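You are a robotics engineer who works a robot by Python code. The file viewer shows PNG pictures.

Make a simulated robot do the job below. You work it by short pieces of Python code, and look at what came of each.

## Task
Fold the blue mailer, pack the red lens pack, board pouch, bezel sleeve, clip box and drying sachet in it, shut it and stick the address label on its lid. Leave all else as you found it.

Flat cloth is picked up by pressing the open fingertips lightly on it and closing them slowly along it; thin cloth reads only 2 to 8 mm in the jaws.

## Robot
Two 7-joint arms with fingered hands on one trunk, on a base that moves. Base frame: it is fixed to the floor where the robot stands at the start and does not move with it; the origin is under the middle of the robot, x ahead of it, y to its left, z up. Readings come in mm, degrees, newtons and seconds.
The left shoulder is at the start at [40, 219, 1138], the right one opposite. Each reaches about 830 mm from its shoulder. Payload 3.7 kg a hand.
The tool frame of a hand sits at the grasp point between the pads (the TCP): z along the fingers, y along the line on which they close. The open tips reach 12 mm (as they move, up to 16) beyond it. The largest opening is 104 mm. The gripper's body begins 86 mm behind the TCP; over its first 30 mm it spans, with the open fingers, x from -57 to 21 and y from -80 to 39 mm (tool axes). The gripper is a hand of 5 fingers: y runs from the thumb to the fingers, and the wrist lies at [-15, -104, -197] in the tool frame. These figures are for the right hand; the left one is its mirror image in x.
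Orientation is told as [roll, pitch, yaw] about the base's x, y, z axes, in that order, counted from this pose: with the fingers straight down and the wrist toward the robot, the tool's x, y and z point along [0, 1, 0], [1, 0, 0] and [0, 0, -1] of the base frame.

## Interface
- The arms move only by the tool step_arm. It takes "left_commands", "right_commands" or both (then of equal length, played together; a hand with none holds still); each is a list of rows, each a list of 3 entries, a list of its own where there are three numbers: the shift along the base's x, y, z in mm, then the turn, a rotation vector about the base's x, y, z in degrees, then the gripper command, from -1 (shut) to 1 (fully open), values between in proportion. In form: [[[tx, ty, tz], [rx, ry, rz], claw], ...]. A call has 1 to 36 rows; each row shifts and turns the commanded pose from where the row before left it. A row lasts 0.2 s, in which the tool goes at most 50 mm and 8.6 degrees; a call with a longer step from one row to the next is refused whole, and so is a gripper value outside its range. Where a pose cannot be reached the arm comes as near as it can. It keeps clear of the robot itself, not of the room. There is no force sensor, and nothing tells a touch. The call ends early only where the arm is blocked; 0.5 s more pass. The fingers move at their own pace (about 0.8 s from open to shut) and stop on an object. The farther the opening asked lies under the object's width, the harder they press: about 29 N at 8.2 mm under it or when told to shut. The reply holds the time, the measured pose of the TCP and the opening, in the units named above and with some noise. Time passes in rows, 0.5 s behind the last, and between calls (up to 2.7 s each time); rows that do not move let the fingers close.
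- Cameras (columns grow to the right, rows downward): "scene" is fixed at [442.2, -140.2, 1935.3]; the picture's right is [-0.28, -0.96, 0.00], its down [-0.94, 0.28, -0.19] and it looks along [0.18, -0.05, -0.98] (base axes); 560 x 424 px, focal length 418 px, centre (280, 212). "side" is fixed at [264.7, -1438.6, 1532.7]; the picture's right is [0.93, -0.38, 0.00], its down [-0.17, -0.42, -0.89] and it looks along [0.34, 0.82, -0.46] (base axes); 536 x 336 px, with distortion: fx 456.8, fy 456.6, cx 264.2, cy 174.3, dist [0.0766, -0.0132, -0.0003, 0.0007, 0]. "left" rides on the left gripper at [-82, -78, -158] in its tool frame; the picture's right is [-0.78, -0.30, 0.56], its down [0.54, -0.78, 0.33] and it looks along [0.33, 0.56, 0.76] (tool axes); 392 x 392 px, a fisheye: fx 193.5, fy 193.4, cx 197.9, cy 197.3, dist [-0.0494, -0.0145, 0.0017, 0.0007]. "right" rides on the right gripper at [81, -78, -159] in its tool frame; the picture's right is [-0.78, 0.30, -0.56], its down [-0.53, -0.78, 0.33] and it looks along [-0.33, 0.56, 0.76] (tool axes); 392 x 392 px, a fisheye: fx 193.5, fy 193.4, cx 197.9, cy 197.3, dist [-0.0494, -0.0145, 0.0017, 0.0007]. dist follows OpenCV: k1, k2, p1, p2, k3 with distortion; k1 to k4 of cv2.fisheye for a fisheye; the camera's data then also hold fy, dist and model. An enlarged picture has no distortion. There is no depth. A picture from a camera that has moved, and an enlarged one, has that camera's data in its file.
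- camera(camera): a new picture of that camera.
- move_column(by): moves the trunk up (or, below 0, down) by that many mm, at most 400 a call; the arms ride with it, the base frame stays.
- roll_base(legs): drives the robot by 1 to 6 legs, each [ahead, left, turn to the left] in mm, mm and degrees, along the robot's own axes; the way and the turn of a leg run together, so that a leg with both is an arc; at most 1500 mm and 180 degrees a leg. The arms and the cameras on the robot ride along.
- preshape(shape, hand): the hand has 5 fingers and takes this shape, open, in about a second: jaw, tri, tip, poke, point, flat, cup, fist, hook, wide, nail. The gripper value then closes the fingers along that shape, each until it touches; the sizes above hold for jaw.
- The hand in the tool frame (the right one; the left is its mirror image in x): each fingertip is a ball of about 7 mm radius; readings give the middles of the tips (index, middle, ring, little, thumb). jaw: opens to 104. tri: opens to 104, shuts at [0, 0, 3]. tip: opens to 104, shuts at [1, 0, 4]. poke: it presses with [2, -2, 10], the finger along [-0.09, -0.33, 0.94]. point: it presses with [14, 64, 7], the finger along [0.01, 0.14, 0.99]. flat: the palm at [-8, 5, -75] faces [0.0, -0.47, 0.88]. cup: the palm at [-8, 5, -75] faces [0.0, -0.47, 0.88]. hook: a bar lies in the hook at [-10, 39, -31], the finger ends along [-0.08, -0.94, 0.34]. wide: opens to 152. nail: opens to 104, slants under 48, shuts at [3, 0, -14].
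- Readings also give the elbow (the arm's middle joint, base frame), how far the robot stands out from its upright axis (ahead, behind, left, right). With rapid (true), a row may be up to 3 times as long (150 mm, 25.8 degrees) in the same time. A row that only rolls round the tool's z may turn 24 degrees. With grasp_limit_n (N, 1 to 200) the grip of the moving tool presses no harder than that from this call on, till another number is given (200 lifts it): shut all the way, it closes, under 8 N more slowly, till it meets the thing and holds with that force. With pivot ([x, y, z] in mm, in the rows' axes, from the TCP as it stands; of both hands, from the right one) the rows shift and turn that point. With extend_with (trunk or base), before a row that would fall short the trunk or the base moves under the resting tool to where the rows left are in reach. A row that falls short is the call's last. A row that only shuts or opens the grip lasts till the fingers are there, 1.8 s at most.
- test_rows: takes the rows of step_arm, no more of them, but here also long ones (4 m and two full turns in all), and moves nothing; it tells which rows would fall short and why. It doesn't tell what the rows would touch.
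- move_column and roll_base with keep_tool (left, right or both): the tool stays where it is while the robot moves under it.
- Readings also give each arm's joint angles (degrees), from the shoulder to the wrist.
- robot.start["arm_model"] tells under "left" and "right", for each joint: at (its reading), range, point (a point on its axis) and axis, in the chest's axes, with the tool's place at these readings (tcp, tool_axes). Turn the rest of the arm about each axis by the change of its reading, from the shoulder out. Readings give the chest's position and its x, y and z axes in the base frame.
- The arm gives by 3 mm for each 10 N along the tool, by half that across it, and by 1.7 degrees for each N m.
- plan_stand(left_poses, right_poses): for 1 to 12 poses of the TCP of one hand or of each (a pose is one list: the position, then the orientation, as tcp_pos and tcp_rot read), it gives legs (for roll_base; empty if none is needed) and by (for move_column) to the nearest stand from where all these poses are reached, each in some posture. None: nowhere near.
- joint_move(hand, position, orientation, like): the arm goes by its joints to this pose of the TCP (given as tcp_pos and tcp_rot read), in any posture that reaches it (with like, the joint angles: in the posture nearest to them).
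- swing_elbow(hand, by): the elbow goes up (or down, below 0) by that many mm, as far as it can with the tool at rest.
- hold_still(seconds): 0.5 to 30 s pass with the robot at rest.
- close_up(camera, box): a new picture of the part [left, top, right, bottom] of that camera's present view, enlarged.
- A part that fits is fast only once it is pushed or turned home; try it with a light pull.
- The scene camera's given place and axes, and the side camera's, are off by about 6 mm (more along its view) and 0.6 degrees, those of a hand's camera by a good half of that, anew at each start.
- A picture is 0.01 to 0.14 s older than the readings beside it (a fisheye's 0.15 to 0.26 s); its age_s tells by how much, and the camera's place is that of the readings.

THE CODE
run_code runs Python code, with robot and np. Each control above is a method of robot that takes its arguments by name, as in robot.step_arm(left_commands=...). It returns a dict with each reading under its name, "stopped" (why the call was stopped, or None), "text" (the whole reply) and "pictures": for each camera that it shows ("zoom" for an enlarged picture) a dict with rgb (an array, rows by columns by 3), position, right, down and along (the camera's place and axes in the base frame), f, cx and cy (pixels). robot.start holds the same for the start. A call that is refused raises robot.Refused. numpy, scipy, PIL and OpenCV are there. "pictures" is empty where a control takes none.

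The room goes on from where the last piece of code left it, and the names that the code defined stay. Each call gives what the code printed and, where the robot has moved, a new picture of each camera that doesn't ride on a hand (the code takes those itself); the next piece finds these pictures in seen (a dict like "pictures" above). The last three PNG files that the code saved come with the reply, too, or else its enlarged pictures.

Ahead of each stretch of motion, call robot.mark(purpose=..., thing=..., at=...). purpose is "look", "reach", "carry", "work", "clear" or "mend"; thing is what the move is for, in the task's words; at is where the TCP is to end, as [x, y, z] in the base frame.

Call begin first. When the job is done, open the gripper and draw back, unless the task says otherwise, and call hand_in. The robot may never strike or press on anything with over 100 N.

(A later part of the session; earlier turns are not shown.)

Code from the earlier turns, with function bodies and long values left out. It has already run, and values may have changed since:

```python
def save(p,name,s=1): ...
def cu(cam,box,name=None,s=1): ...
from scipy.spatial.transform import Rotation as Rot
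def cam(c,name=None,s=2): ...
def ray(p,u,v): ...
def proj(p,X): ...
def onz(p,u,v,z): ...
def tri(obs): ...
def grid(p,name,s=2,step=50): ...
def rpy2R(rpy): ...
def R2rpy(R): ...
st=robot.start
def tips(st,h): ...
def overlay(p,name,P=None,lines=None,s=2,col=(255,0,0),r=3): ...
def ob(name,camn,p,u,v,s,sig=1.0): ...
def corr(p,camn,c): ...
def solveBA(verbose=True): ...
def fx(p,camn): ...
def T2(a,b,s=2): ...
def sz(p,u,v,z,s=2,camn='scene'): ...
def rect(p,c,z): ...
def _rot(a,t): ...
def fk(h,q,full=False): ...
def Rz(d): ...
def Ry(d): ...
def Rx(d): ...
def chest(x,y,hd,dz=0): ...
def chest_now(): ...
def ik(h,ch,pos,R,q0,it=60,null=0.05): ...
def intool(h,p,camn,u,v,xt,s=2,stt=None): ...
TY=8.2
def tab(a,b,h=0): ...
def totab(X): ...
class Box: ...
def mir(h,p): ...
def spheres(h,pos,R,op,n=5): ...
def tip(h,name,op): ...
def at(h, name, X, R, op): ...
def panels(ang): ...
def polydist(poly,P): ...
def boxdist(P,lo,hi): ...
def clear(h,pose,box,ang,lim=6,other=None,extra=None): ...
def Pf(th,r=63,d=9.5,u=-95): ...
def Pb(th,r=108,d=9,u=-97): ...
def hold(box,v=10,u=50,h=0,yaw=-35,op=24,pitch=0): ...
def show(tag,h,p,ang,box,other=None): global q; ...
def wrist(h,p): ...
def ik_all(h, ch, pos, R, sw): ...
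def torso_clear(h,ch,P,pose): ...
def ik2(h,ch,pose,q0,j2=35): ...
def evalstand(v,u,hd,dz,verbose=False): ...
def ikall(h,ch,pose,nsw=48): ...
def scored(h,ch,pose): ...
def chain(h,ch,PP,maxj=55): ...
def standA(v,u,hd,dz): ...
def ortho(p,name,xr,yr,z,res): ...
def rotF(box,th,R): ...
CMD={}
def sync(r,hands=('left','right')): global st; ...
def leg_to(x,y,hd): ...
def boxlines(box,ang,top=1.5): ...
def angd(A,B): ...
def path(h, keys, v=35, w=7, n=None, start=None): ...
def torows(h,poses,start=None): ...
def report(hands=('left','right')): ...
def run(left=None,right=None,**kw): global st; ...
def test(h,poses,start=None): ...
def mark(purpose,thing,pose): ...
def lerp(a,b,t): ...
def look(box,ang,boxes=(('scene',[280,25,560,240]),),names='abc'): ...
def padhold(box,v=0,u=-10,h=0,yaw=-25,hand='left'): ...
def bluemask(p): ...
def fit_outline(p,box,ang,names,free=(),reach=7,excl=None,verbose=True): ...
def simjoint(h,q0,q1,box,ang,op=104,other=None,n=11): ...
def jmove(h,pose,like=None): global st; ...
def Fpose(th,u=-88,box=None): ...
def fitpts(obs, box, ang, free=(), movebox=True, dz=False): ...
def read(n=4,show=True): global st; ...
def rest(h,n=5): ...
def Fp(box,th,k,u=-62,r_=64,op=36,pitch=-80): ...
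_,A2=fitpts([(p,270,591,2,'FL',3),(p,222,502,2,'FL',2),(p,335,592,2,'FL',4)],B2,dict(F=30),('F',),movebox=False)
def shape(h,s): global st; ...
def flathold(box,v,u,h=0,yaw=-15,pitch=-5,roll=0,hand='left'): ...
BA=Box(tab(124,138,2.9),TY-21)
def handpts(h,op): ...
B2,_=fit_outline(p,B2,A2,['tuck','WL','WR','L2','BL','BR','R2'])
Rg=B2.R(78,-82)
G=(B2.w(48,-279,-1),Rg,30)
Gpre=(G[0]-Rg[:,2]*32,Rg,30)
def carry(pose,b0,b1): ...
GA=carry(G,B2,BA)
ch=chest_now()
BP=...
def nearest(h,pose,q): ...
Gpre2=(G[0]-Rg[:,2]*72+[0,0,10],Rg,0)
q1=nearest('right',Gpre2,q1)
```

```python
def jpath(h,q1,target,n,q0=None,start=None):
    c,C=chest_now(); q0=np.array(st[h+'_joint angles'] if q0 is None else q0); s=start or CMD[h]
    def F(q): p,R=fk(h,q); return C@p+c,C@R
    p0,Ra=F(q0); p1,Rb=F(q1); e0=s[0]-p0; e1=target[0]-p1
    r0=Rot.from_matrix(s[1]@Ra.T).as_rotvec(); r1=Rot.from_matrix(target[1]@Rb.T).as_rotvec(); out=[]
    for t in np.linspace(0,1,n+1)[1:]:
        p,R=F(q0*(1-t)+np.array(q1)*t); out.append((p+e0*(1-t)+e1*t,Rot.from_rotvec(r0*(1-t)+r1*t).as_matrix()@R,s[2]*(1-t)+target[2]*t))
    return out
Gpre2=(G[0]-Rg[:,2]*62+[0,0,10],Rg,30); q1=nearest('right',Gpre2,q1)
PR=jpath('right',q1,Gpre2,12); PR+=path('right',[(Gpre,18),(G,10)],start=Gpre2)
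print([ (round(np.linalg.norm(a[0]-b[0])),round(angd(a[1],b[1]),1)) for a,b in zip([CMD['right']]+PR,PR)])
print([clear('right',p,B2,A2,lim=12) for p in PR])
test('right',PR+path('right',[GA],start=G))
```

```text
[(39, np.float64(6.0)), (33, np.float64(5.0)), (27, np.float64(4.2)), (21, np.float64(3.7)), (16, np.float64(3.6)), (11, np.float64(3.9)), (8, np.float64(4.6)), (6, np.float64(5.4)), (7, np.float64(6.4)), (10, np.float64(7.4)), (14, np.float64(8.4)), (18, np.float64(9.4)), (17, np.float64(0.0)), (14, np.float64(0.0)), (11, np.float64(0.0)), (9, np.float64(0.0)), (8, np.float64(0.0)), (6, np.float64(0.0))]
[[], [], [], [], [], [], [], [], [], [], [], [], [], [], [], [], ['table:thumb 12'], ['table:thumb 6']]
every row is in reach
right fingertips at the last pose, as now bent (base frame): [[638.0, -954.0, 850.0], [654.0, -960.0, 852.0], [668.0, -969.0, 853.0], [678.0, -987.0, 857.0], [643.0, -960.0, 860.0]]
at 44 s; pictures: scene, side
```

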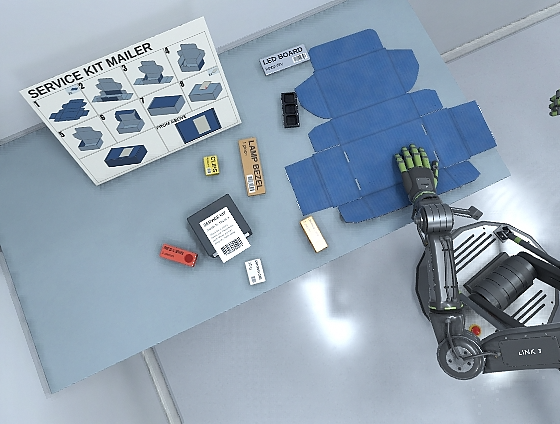

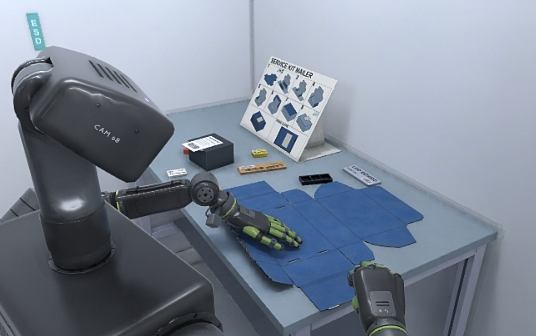

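```python
J=jpath('right',q1,Gpre2,10)
Gpre=(G[0]-Rg[:,2]*36,Rg,30)
PR=path('right',[J[0],J[1],J[2],((B2.w(10,-335,12),lerp(J[4],Gpre,0.45)[1],26),22),(Gpre,20),(G,10)],v=30)
print(len(PR),[clear('right',p,B2,A2,lim=10) for p in PR])
r=robot.test_rows(right_commands=torows('right',PR+path('right',[GA],start=G))); print(r['text'])
if 'every row' in r['text']:
    run(right=PR)
    look(None,{},(('right',None),('side',[270,240,420,336])));
```

```text
14 [[], [], [], [], [], [], [], [], [], [], [], [], [], ['table:thumb 6']]
every row is in reach
right fingertips at the last pose, as now bent (base frame): [[638.0, -954.0, 850.0], [654.0, -960.0, 851.0], [668.0, -969.0, 853.0], [677.0, -987.0, 857.0], [642.0, -960.0, 860.0]]
clock 48.2 rows 14
left tcp [603.8, -574.4, 828.7] off [-0.8  0.5  1.3] rot off 0.6 open 96.0 q [36, 54, -41, 103, 68, -55, -8]
right tcp [761.2, -814.8, 849.8] off [ 0.3 -0.7 -0.1] rot off 0.4 open 30.2 q [25, 9, -16, 53, -34, 66, 58]
right joints allow a turn about the tool's z of: [260.0, -230.0]
at 48 s; pictures: scene, side, a.png, b.png
```

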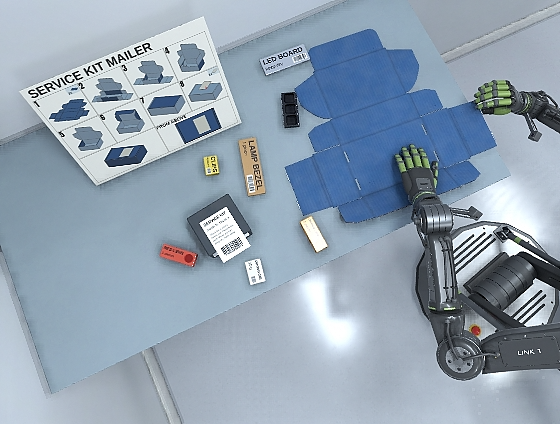

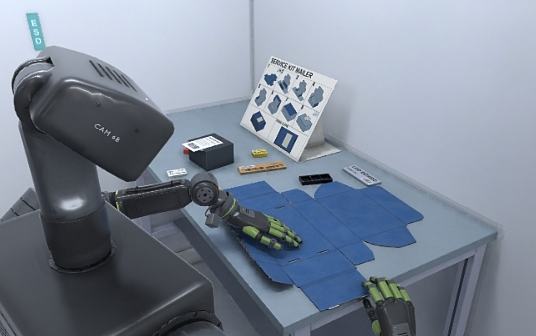

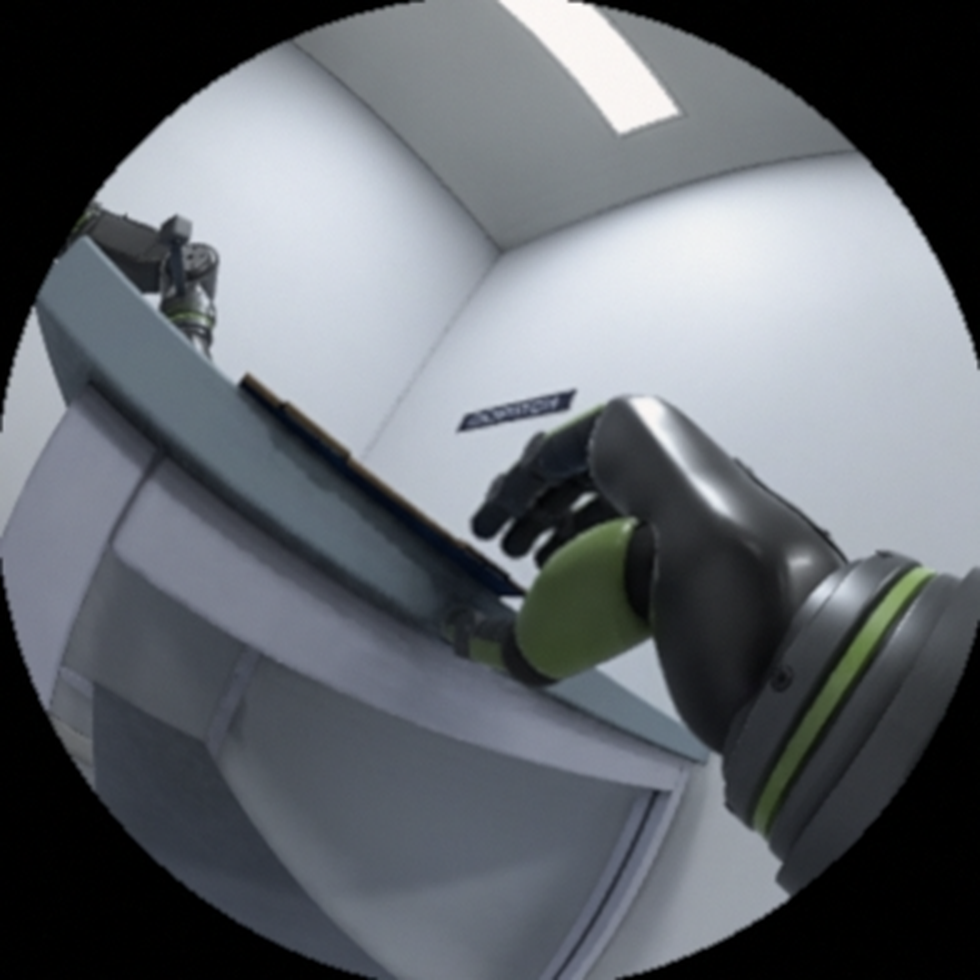

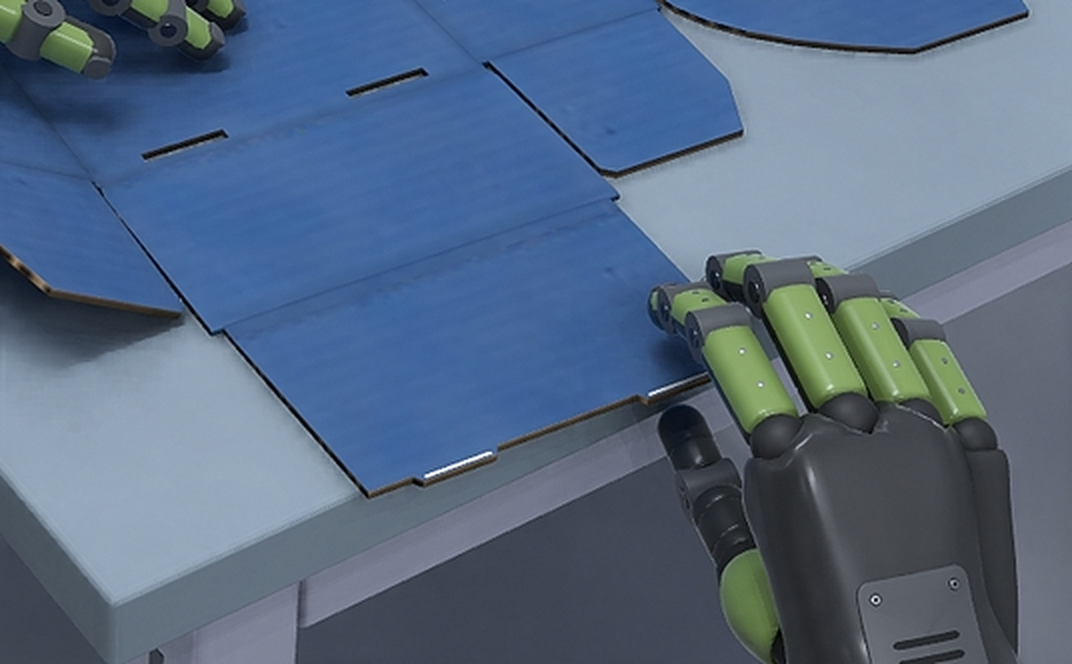

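```python
Gc=(G[0]+Rg[:,2]*1.5,Rg,0)
mark('work','blue mailer right flap',GA)
c=CMD['left']
run(right=[(Gc[0],Rg,12),Gc,Gc,Gc],left=[c,c,(c[0]+[0,0,7],c[1],104),(c[0]+[0,0,15],c[1],104)],grasp_limit_n=20)
print(B2.l(tips(st,'right')))
Gm=lerp(Gc,carry(Gc,B2,BA),0.3)
FAup=flathold(BA,15,-30,12,yaw=-18)
run(right=path('right',[Gm],v=14),left=path('left',[lerp(CMD['left'],FAup,0.3)],n=5))
Bm=Box(B2.O+(BA.O-B2.O)*0.3,B2.yaw+(BA.yaw-B2.yaw)*0.3)
pa=look(Bm,A2,(('scene',[260,20,560,250]),))
```

```text
clock 50.7 rows 4
left tcp [602.4, -575.3, 841.2] off [-2.2 -0.4 -1.2] rot off 0.3 open 96.0 q [38, 55, -40, 104, 69, -57, -7]
right tcp [762.4, -814.1, 850.0] off [ 1.3 -1.5  0.3] rot off 0.2 open 1.1 q [26, 9, -16, 53, -34, 66, 57]
left joints allow a turn about the tool's z of: [170.0, -160.0]
right joints allow a turn about the tool's z of: [260.0, -230.0]
[[  44.9 -272.2    6.4]
 [  61.5 -276.9    5.8]
 [  77.3 -284.5    2.3]
 [  88.3 -298.     6.4]
 [  49.5 -278.1   -5. ]]
clock 52.1 rows 5
left tcp [594.9, -601.7, 842.8] off [ 0.1 -0.2  0.7] rot off 0.3 open 96.0 q [37, 55, -41, 107, 69, -58, -8]
right tcp [725.1, -857.1, 850.1] off [-0.9 -1.2  0.4] rot off 0.1 open 1.2 q [12, 12, -12, 72, -34, 59, 58]
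left joints allow a turn about the tool's z of: [170.0, -90.0]
right joints allow a turn about the tool's z of: [240.0, -220.0]
at 52 s; pictures: scene, side, a.png
```

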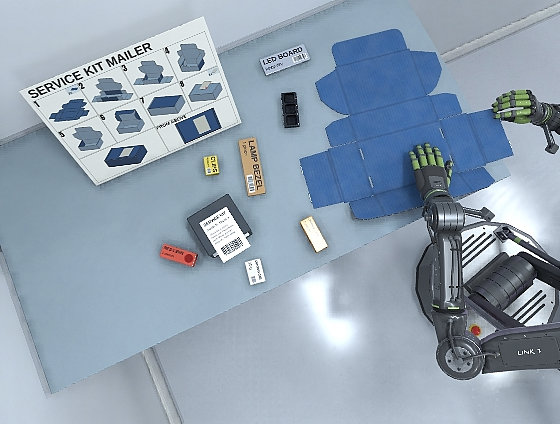

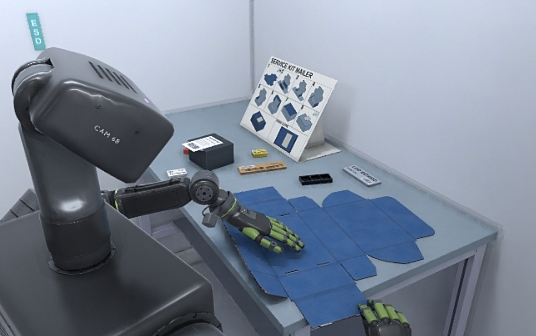

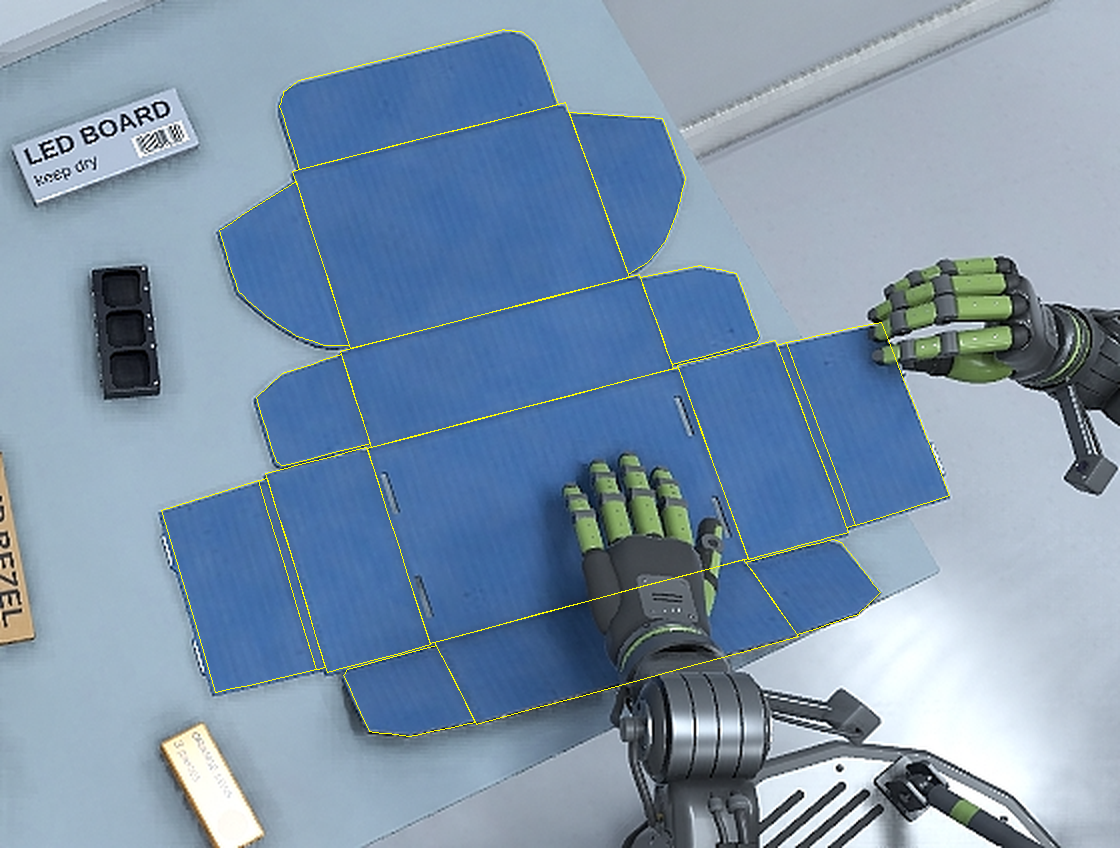

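```python
GA=carry(Gc,B2,BA)
run(right=path('right',[GA],v=18),left=path('left',[FAup],n=8))
p=fx(cu('scene',[320,20,560,240]),'scene')
B3,_=fit_outline(p,BA,A2,['tuck','WL','WR','L2','BL','BR','R2','FL','FR'],reach=9); print(totab(B3.O),B3.yaw-TY)
overlay(p,'a.png',lines=boxlines(B3,A2,0))
```

```text
clock 54.9 rows 8
left tcp [571.2, -664.8, 842.5] off [-0.8 -1.1  1.3] rot off 0.2 open 96.0 q [36, 54, -43, 116, 67, -59, -6]
right tcp [643.3, -956.6, 848.0] off [-0.8  0.4 -1.7] rot off 0.4 open 1.0 q [-16, 14, 0, 97, -31, 55, 53]
left joints allow a turn about the tool's z of: [180.0, -90.0]
right joints allow a turn about the tool's z of: [180.0, -200.0]
fit [650.58, -673.68, -11.59] n 216 med 0.49
[116.5 141.    2.9] -19.790672866581367
at 55 s; pictures: scene, side, a.png
```

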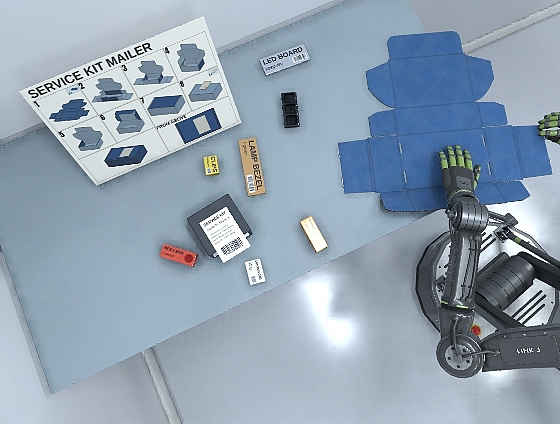

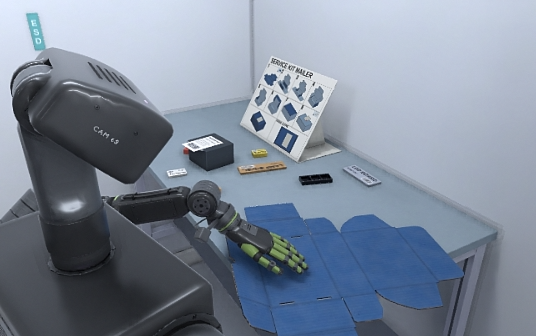

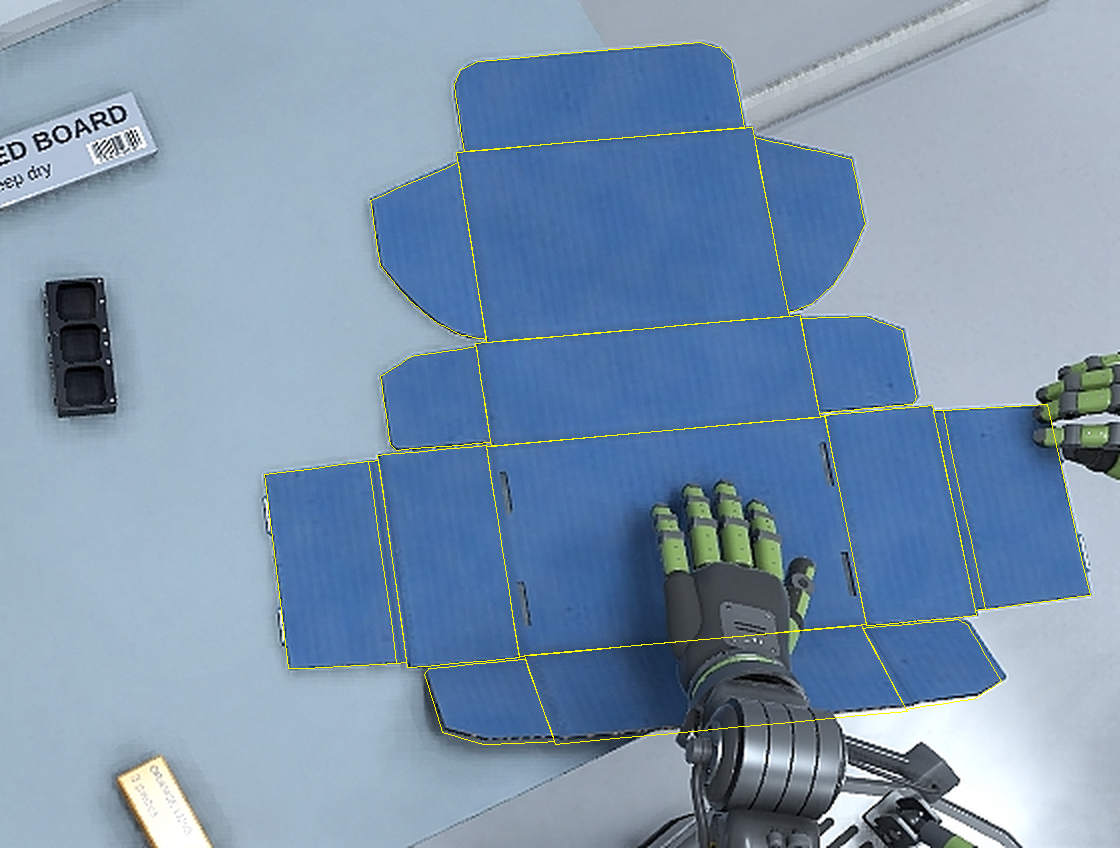

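```python
HLf=flathold(B3,18,-32,-9,yaw=-16)
def Bp(box,th,r_,yaw,pitch,roll=0,u=-97): return at('right','index',box.w(Pb(th,r_,u=u)),box.R(yaw,pitch,roll),0)
BK=[(-24,122,90,-76),(-10,120,91,-75),(10,116,93,-70),(35,108,96,-62),(60,98,99,-53),(85,84,101,-46),(105,74,101,-42),(126,70,101,-40)]
BP=[Bp(B3,*k) for k in BK]
c=CMD['right']
Ropen=(c[0],c[1],22); Rout=(c[0]-c[1][:,2]*26+[0,0,-3],c[1],26)
Rlow=(B3.w(105,-292,-48),B3.R(84,-78),6)
Rlow2=(B3.w(178,-200,-62),B3.R(90,-76),0)
PR=path('right',[Ropen,(Rout,14),(Rlow,30),Rlow2,(BP[0],28)],v=36)
for p in PR: print(B3.l(p[0]).round(),round(p[2]),clear('right',p,B3,A2,lim=8))
PB=path('right',BP[1:],start=BP[0],v=14)
for k,p in zip(BK,BP):
    # the smallest wall angle that the hand leaves room for
    for th in range(max(k[0],0),150):
        if not [x for x in clear('right',p,B3,dict(F=27,B=th),lim=-1) if x.split(':')[0] in('B','lid','WR','BR')]: break
    print(k[0],th,clear('right',p,B3,dict(F=27,B=th),lim=6,other=HLf),clear('left',HLf,B3,dict(F=27,B=th),lim=12))
test('right',PR+PB)
```

```text
[  51. -279.   -1.] 22 []
[  47. -293.   -1.] 25 []
[  45. -304.   -1.] 26 []
[  60. -301.  -15.] 20 ['R2:index 3']
[  87. -296.  -38.] 10 []
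[ 113. -289.  -50.] 5 []
[ 137. -268.  -55.] 3 []
[ 160. -237.  -59.] 1 []
[ 176. -206.  -62.] 0 []
[ 184. -180.  -63.] 0 []
[ 190. -154.  -64.] 0 []
[ 193. -128.  -65.] 0 ['WR:middle 6']
[ 191. -103.  -65.] 0 ['WR:middle 2']
-24 0 ['WR:middle 2'] ['base:middle -8', 'table:middle -6', 'frame:middle -6']
-10 13 ['WR:middle 1'] ['base:middle -8', 'table:middle -6', 'frame:middle -6']
10 33 ['WR:index 1'] ['base:middle -8', 'table:middle -6', 'frame:middle -6']
35 54 ['WR:index -1'] ['base:middle -8', 'table:middle -6', 'frame:middle -6']
60 72 ['WR:index -1'] ['base:middle -8', 'table:middle -6', 'frame:middle -6']
85 88 ['B:index 5', 'lid:index 1', 'WR:index -0'] ['base:middle -8', 'table:middle -6', 'frame:middle -6']
105 105 ['B:index 0', 'lid:index 1', 'WR:index 3'] ['base:middle -8', 'table:middle -6', 'frame:middle -6']
126 126 ['B:index 0', 'lid:index 3', 'BR:thumb 4'] ['base:middle -8', 'table:middle -6', 'frame:middle -6']
right hand would fall short: row 12, 13 (row 12: the arm is stretched; short by 6.0 mm and 0.0 degrees; another posture of the arm reaches the last pose; with extend_with the robot looks for a place from which the rows are in reach)
right fingertips at the last pose, as now bent (base frame): [[672.0, -777.0, 911.0], [690.0, -777.0, 913.0], [707.0, -783.0, 912.0], [722.0, -790.0, 922.0], [679.0, -789.0, 904.0]]
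at 55 s; pictures: scene, side
```

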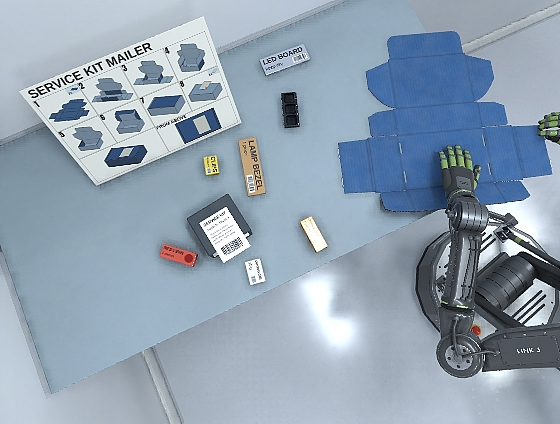

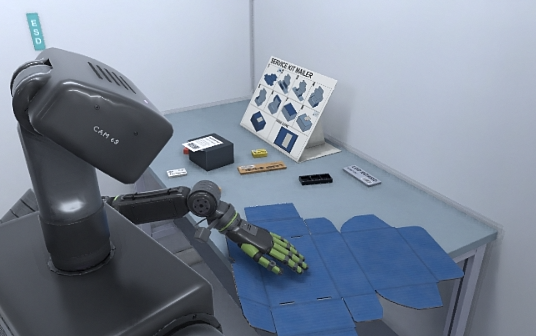

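```python
BK=[(-18,114,90,-73),(-6,116,91,-72),(12,115,94,-68),(35,108,97,-61),(60,98,99,-53),(85,84,101,-46),(105,74,101,-42),(126,70,101,-40)]
BP=[Bp(B3,*k) for k in BK]
Rout=(c[0]-c[1][:,2]*32+[0,0,-4],c[1],24)
Rlow=(B3.w(108,-300,-46),B3.R(84,-78),6)
Rlow2=(B3.w(174,-200,-60),B3.R(89,-75),0)
PR=path('right',[Ropen,(Rout,16),(Rlow,30),Rlow2,(BP[0],28)],v=36)
PB=path('right',BP[1:],start=BP[0],v=14)
print([clear('right',p,B3,A2,lim=5) for p in PR]); print([[x for x in clear('right',p,B3,dict(F=27,B=0),lim=14) if x[0] in 'Rtf'] for p in PB[:8]])
r=robot.test_rows(right_commands=torows('right',PR+PB)); print(r['text'])
if 'every row' in r['text']:
    PL=path('left',[(flathold(B3,18,-32,2,yaw=-16),8),(HLf,5)])
    mark('reach','blue mailer back wall',BP[0])
    run(left=PL,right=[c]*(len(PL)-1)+PR[:3],grasp_limit_n=200)
    p=fx(cu('scene',[320,20,560,240]),'scene')
    B3,_=fit_outline(p,B3,A2,['tuck','WL','WR','L2','BL','BR','R2','FL','FR']); print(totab(B3.O),B3.yaw-TY)
    print(st['left_fingertips'],B3.l(tips(st,'left')))
```

```text
[[], [], [], [], [], [], [], [], [], [], [], ['WR:middle -4'], ['lid:middle 4', 'WR:ring -12']]
[['table:index 7'], ['table:index 8'], ['table:index 8'], ['table:index 11'], [], [], [], []]
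every row is in reach
right fingertips at the last pose, as now bent (base frame): [[673.0, -777.0, 911.0], [691.0, -777.0, 913.0], [708.0, -783.0, 912.0], [723.0, -790.0, 922.0], [680.0, -789.0, 905.0]]
clock 56.6 rows 6
left tcp [564.0, -671.6, 824.9] off [-1.  -2.1  4.7] rot off 1.1 open 0.2 q [31, 54, -43, 118, 61, -55, -1]
right tcp [629.4, -985.2, 850.3] off [-1.4  0.6  0.2] rot off 0.2 open 23.9 q [-20, 16, 2, 100, -29, 57, 53]
left joints allow a turn about the tool's z of: [190.0, -90.0]
right joints allow a turn about the tool's z of: [220.0, -210.0]
fit [651.3, -674.08, -11.78] n 224 med 0.49
[117.1 140.6   2.9] -19.980516661851215
[[-12.1, 96.1, -25.6], [11.0, 107.8, -22.6], [32.8, 97.7, -24.3], [55.5, 74.9, -35.5], [-41.5, 55.9, -47.4]] [[  0.1 -52.2   9.7]
 [ 17.9 -33.2   7.9]
 [ 14.   -9.4   8.5]
 [ -2.9  18.9  17.3]
 [-48.6 -69.   27.1]]
at 57 s; pictures: scene, side, 147_zoom.png
```

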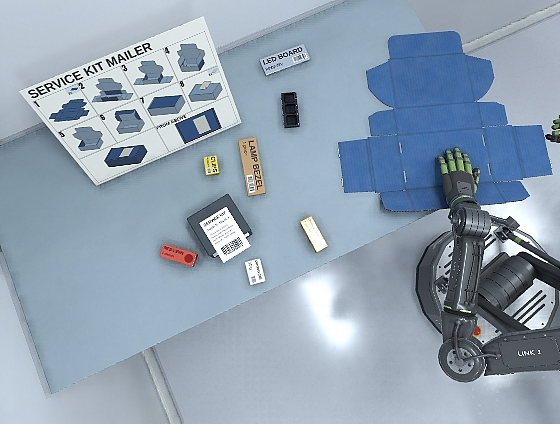

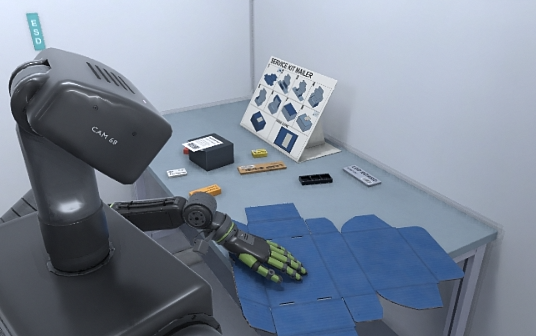

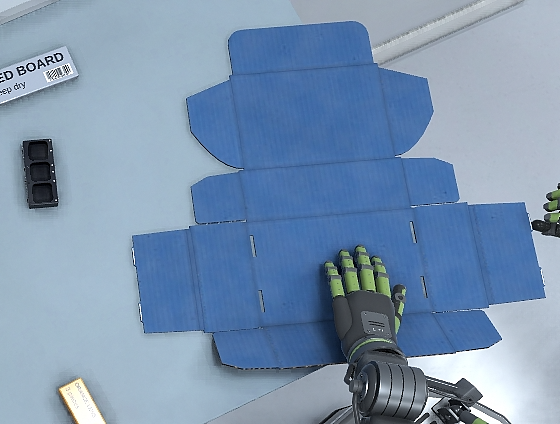

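```python
BP=[Bp(B3,*k) for k in BK]
HLf=(CMD['left'][0]+[0,0,-9],CMD['left'][1],104)
PR=path('right',[(B3.w(108,-300,-46),B3.R(84,-78),6),(B3.w(174,-200,-60),B3.R(89,-75),0),(BP[0],24)],v=34)
run(left=path('left',[HLf],v=3),right=PR)
print(st['left_fingertips'],B3.l(tips(st,'left')))
look(B3,A2,(('scene',[320,20,560,240]),('side',[220,180,480,336])));
```

```text
clock 59.1 rows 10
left tcp [565.1, -671.8, 821.4] off [ 0.1 -2.3 10.2] rot off 3.2 open 0.2 q [30, 54, -43, 118, 61, -52, -2]
right tcp [814.0, -813.0, 800.4] off [-1.   0.3  0.3] rot off 0.2 open 0.1 q [39, 7, -17, 26, -36, 71, 52]
left joints allow a turn about the tool's z of: [190.0, -90.0]
right joints allow a turn about the tool's z of: [250.0, 0.0]
[[-12.5, 95.2, -24.2], [10.9, 106.7, -21.6], [33.7, 96.9, -24.2], [55.5, 74.9, -35.5], [-41.5, 55.9, -47.4]] [[ -1.  -52.4   8. ]
 [ 16.7 -33.1   7.2]
 [ 13.3  -8.4   8.4]
 [ -3.3  18.9  16.6]
 [-49.6 -68.8  25.2]]
at 59 s; pictures: scene, side, a.png, b.png
```

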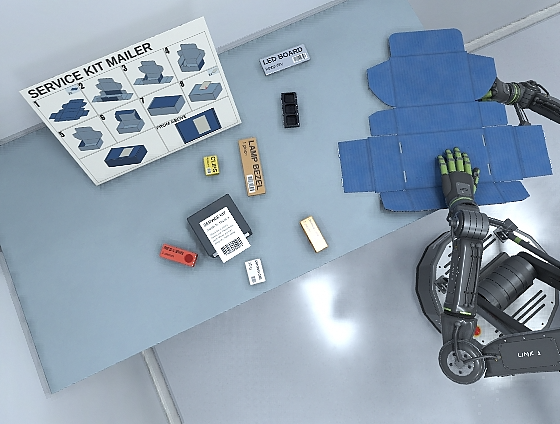

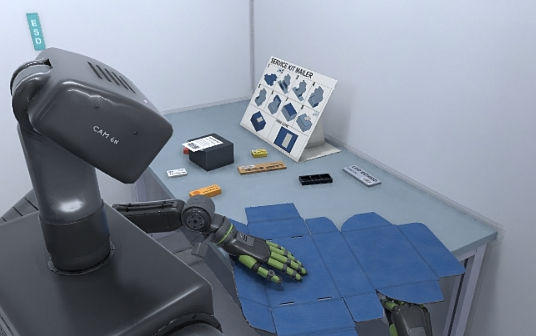

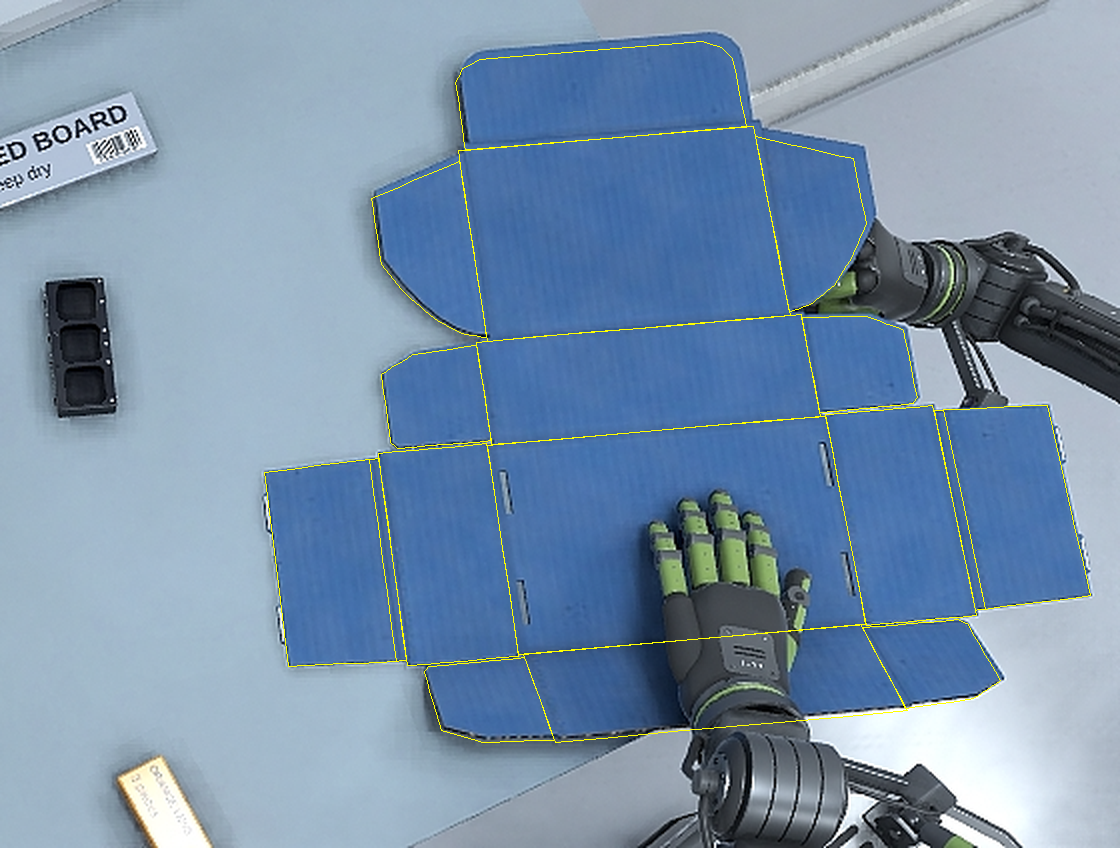

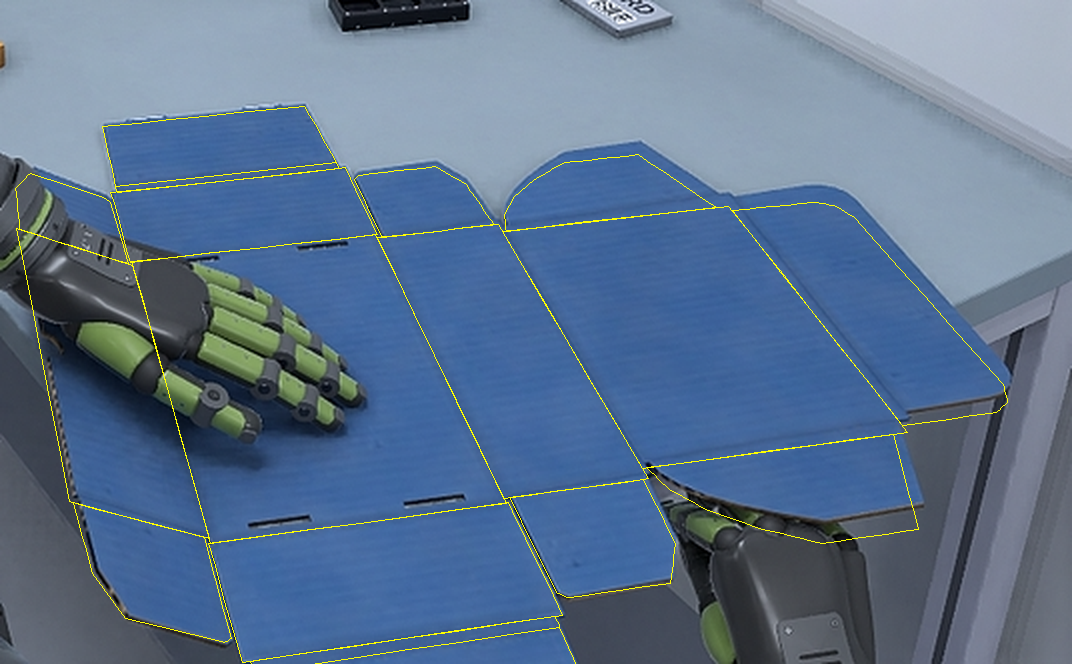

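```python
mark('work','blue mailer back wall',BP[-1])
run(right=path('right',BP[1:6],v=15))
pa=look(B3,dict(F=27,B=88),(('scene',[320,20,560,240]),('side',[200,100,480,336])));
```

```text
clock 62.2 rows 13
left tcp [567.7, -672.8, 822.9] off [ 2.7 -3.3 11.7] rot off 3.4 open 0.2 q [30, 54, -43, 118, 60, -52, -2]
right tcp [729.3, -796.3, 928.6] off [ 0.6 -0.4 -1.4] rot off 0.1 open 0.1 q [44, 35, -48, 91, -65, 33, 119]
right joints allow a turn about the tool's z of: [10.0, -280.0]
at 62 s; pictures: scene, side, a.png, b.png
```

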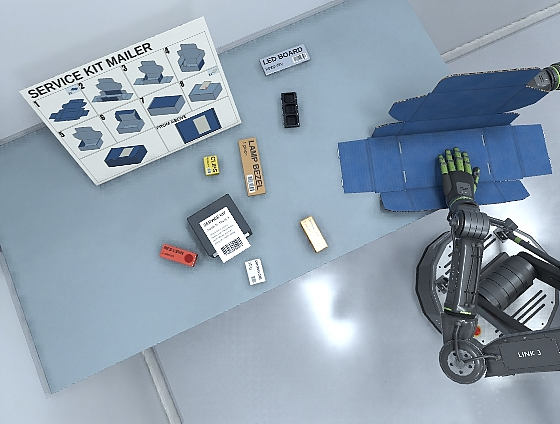

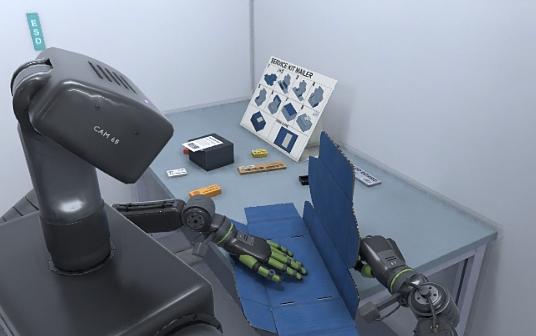

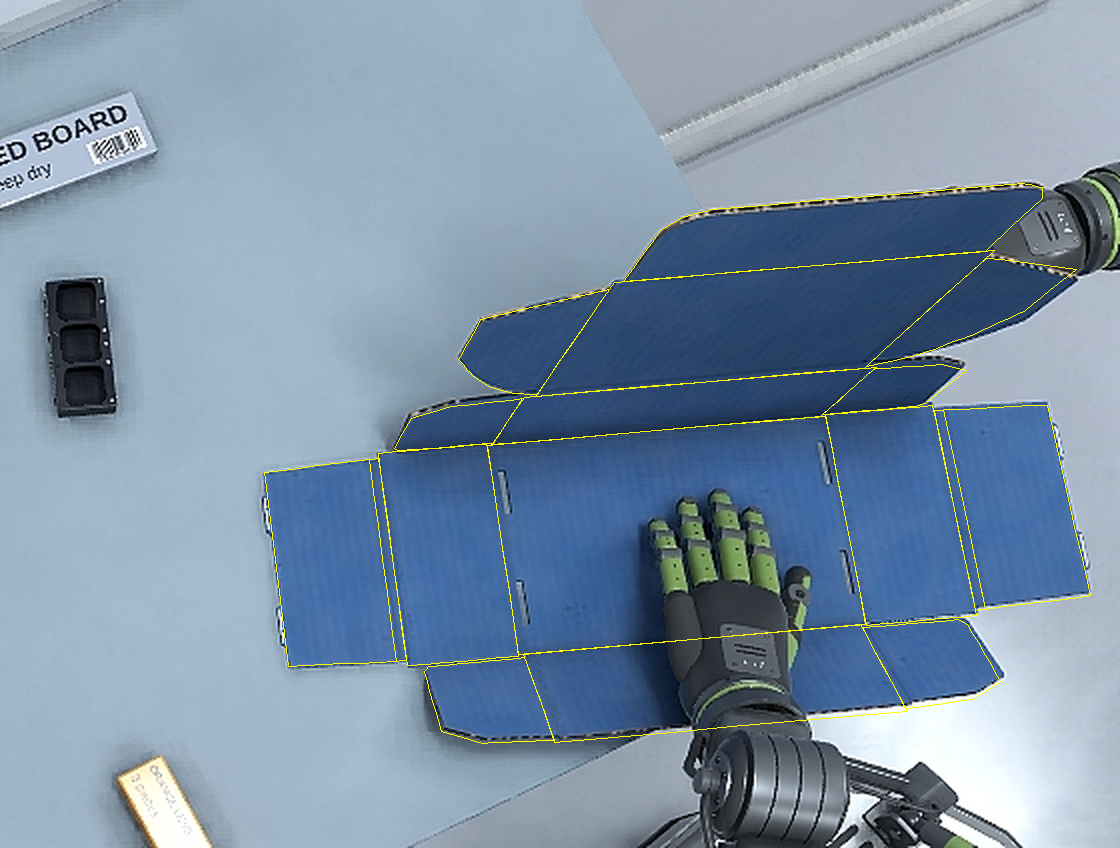

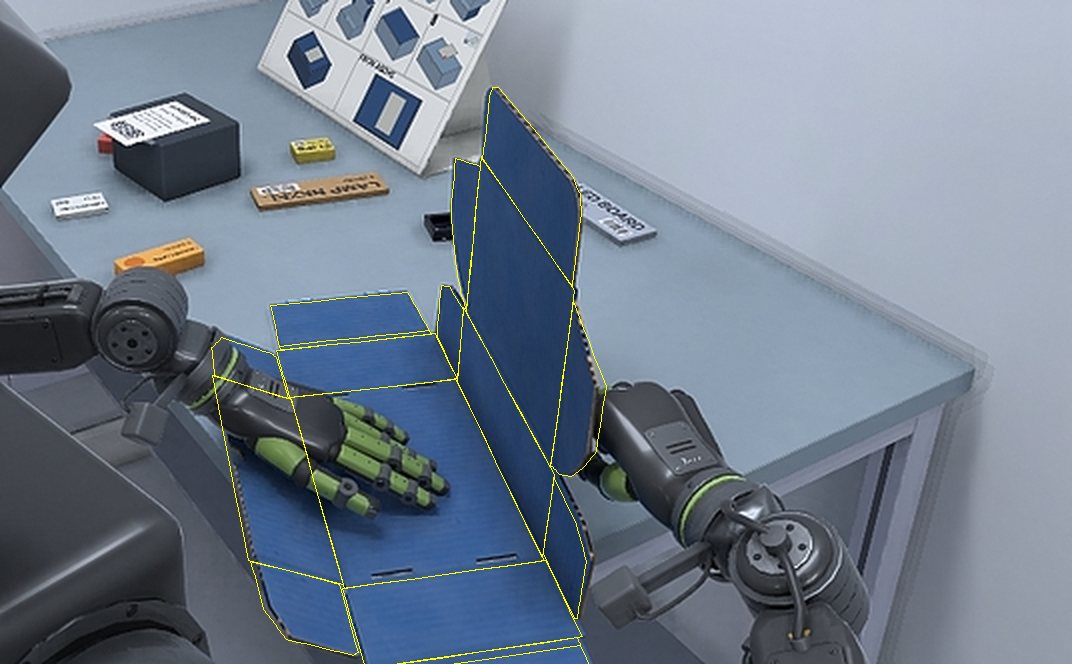

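```python
PB=path('right',[BP[6],Bp(B3,128,70,101,-40)],v=12)
run(right=PB+[PB[-1]])
pa=look(B3,dict(F=27,B=128),(('side',[200,100,480,336]),))
PB=path('right',[Bp(B3,105,72,101,-42),Bp(B3,80,72,101,-46)],v=14)
run(right=PB)
pb=look(B3,dict(F=27,B=90),(('scene',[320,20,560,240]),('side',[200,100,480,336])),names='bc');
```

```text
clock 63.9 rows 6
left tcp [567.7, -673.0, 822.6] off [ 2.7 -3.5 11.4] rot off 3.4 open 0.2 q [30, 54, -43, 118, 60, -52, -2]
right tcp [677.6, -785.4, 910.0] off [0.1 0.  1.3] rot off 0.4 open 0.1 q [48, 39, -60, 101, -82, 25, 140]
right joints allow a turn about the tool's z of: [0.0, -280.0]
clock 65.4 rows 5
left tcp [567.6, -672.8, 822.7] off [ 2.6 -3.3 11.5] rot off 3.4 open 0.2 q [30, 54, -43, 118, 60, -52, -2]
right tcp [733.2, -795.7, 915.8] off [-0.5  1.2 -0.7] rot off 0.1 open 0.1 q [42, 34, -46, 88, -64, 35, 116]
right joints allow a turn about the tool's z of: [10.0, -280.0]
at 65 s; pictures: scene, side, a.png, b.png, c.png
```

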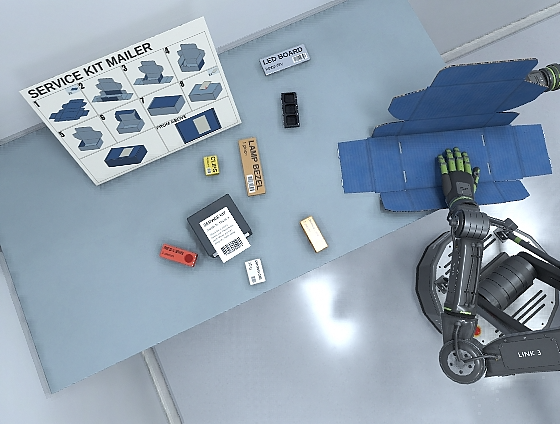

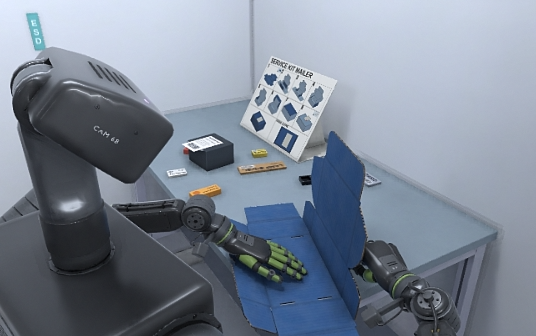

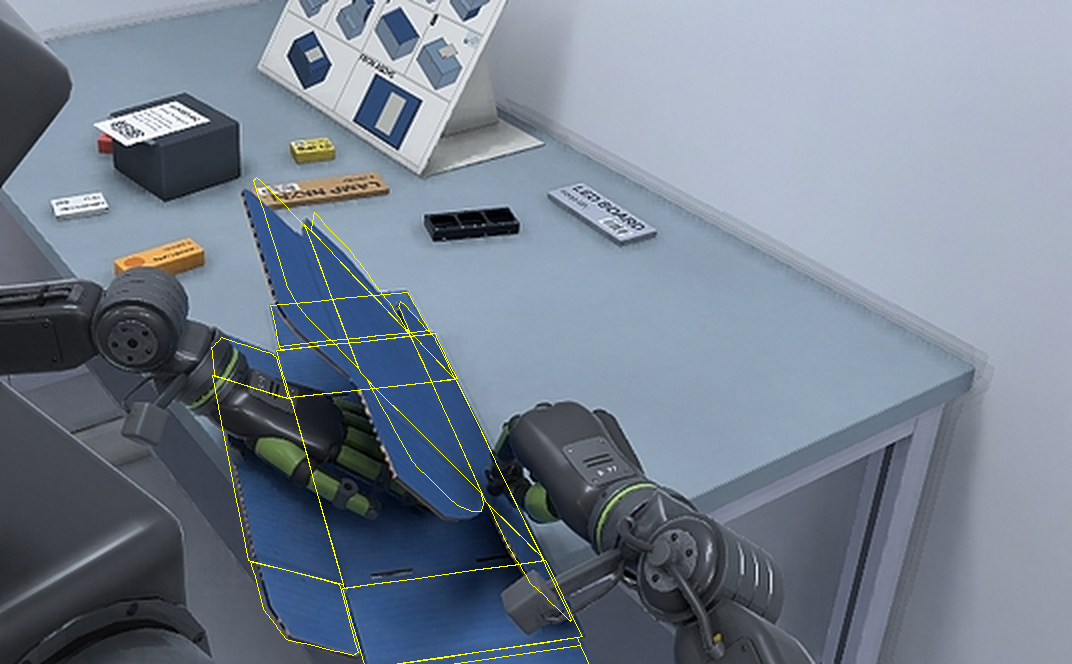

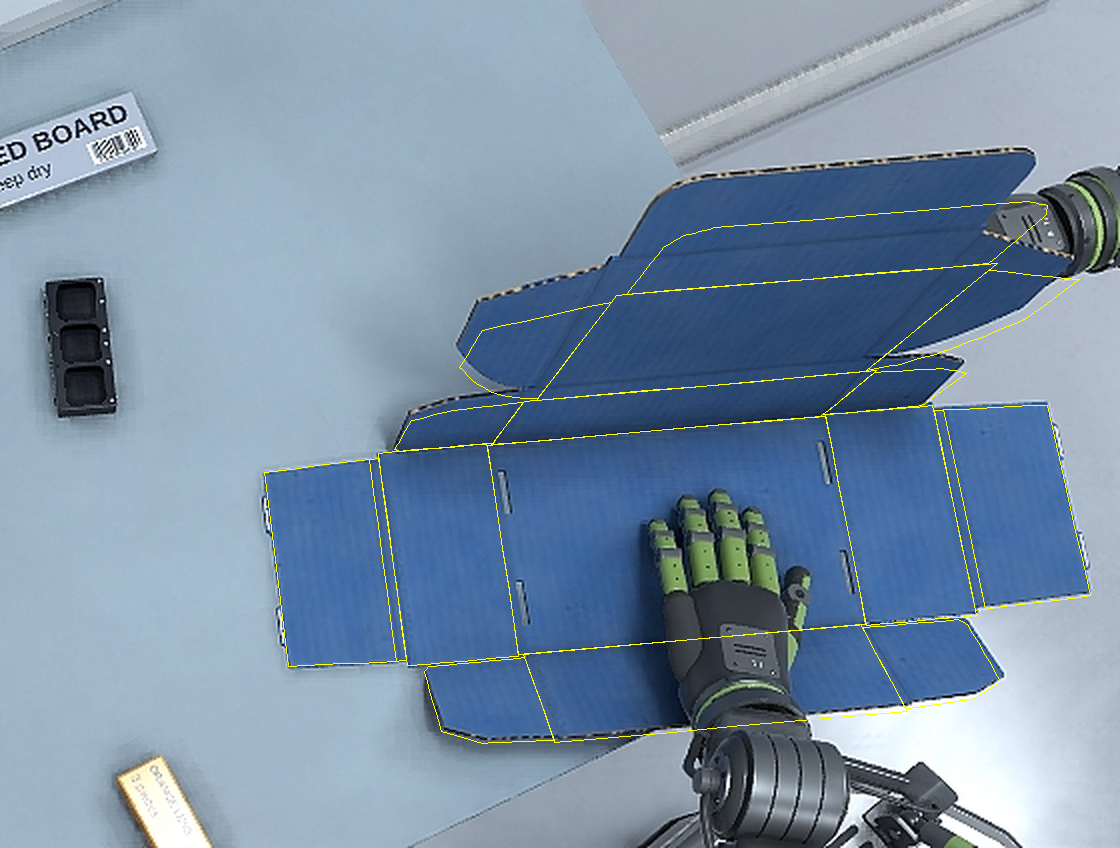

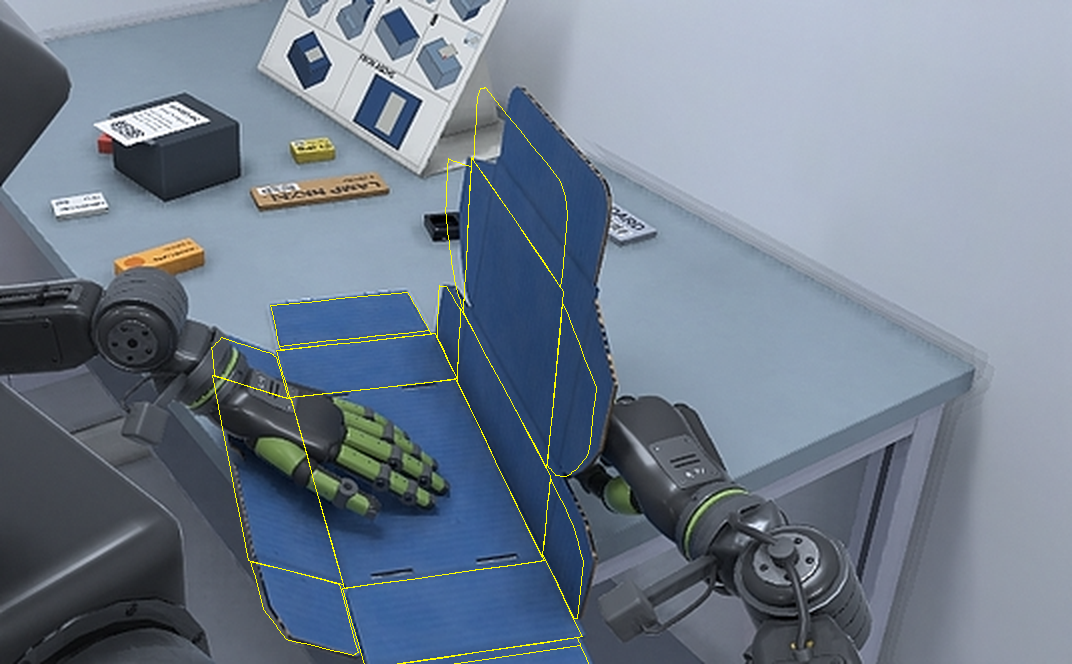

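```python
run(right=path('right',[Bp(B3,58,72,101,-56)],v=12))
pb=look(None,{},(('scene',[320,20,560,240]),('side',[200,100,480,336])),names='bc');
for p in pb[:1]:
    _,A3=fit_outline(p,B3,dict(F=27,B=72),['tuck','WL','BL','L2','R2','FL','FR'],free=('B','lid'),reach=25)
overlay(pb[0],'b.png',lines=boxlines(B3,A3,0)); overlay(pb[1],'c.png',lines=boxlines(B3,A3,0))
print(clear('right',CMD['right'],B3,A3,lim=15))
```

```text
clock 66.3 rows 3
left tcp [567.6, -672.8, 822.7] off [ 2.6 -3.3 11.5] rot off 3.4 open 0.2 q [30, 54, -43, 118, 60, -52, -2]
right tcp [757.6, -800.7, 900.0] off [ 0.   0.7 -2.1] rot off 0.5 open 0.1 q [36, 26, -35, 76, -53, 44, 95]
right joints allow a turn about the tool's z of: [240.0, -270.0]
fit [652.17, -673.69, -11.41, 83.52, -18.99] n 151 med 0.4
['WR:index 8']
at 66 s; pictures: scene, side, b.png, c.png
```

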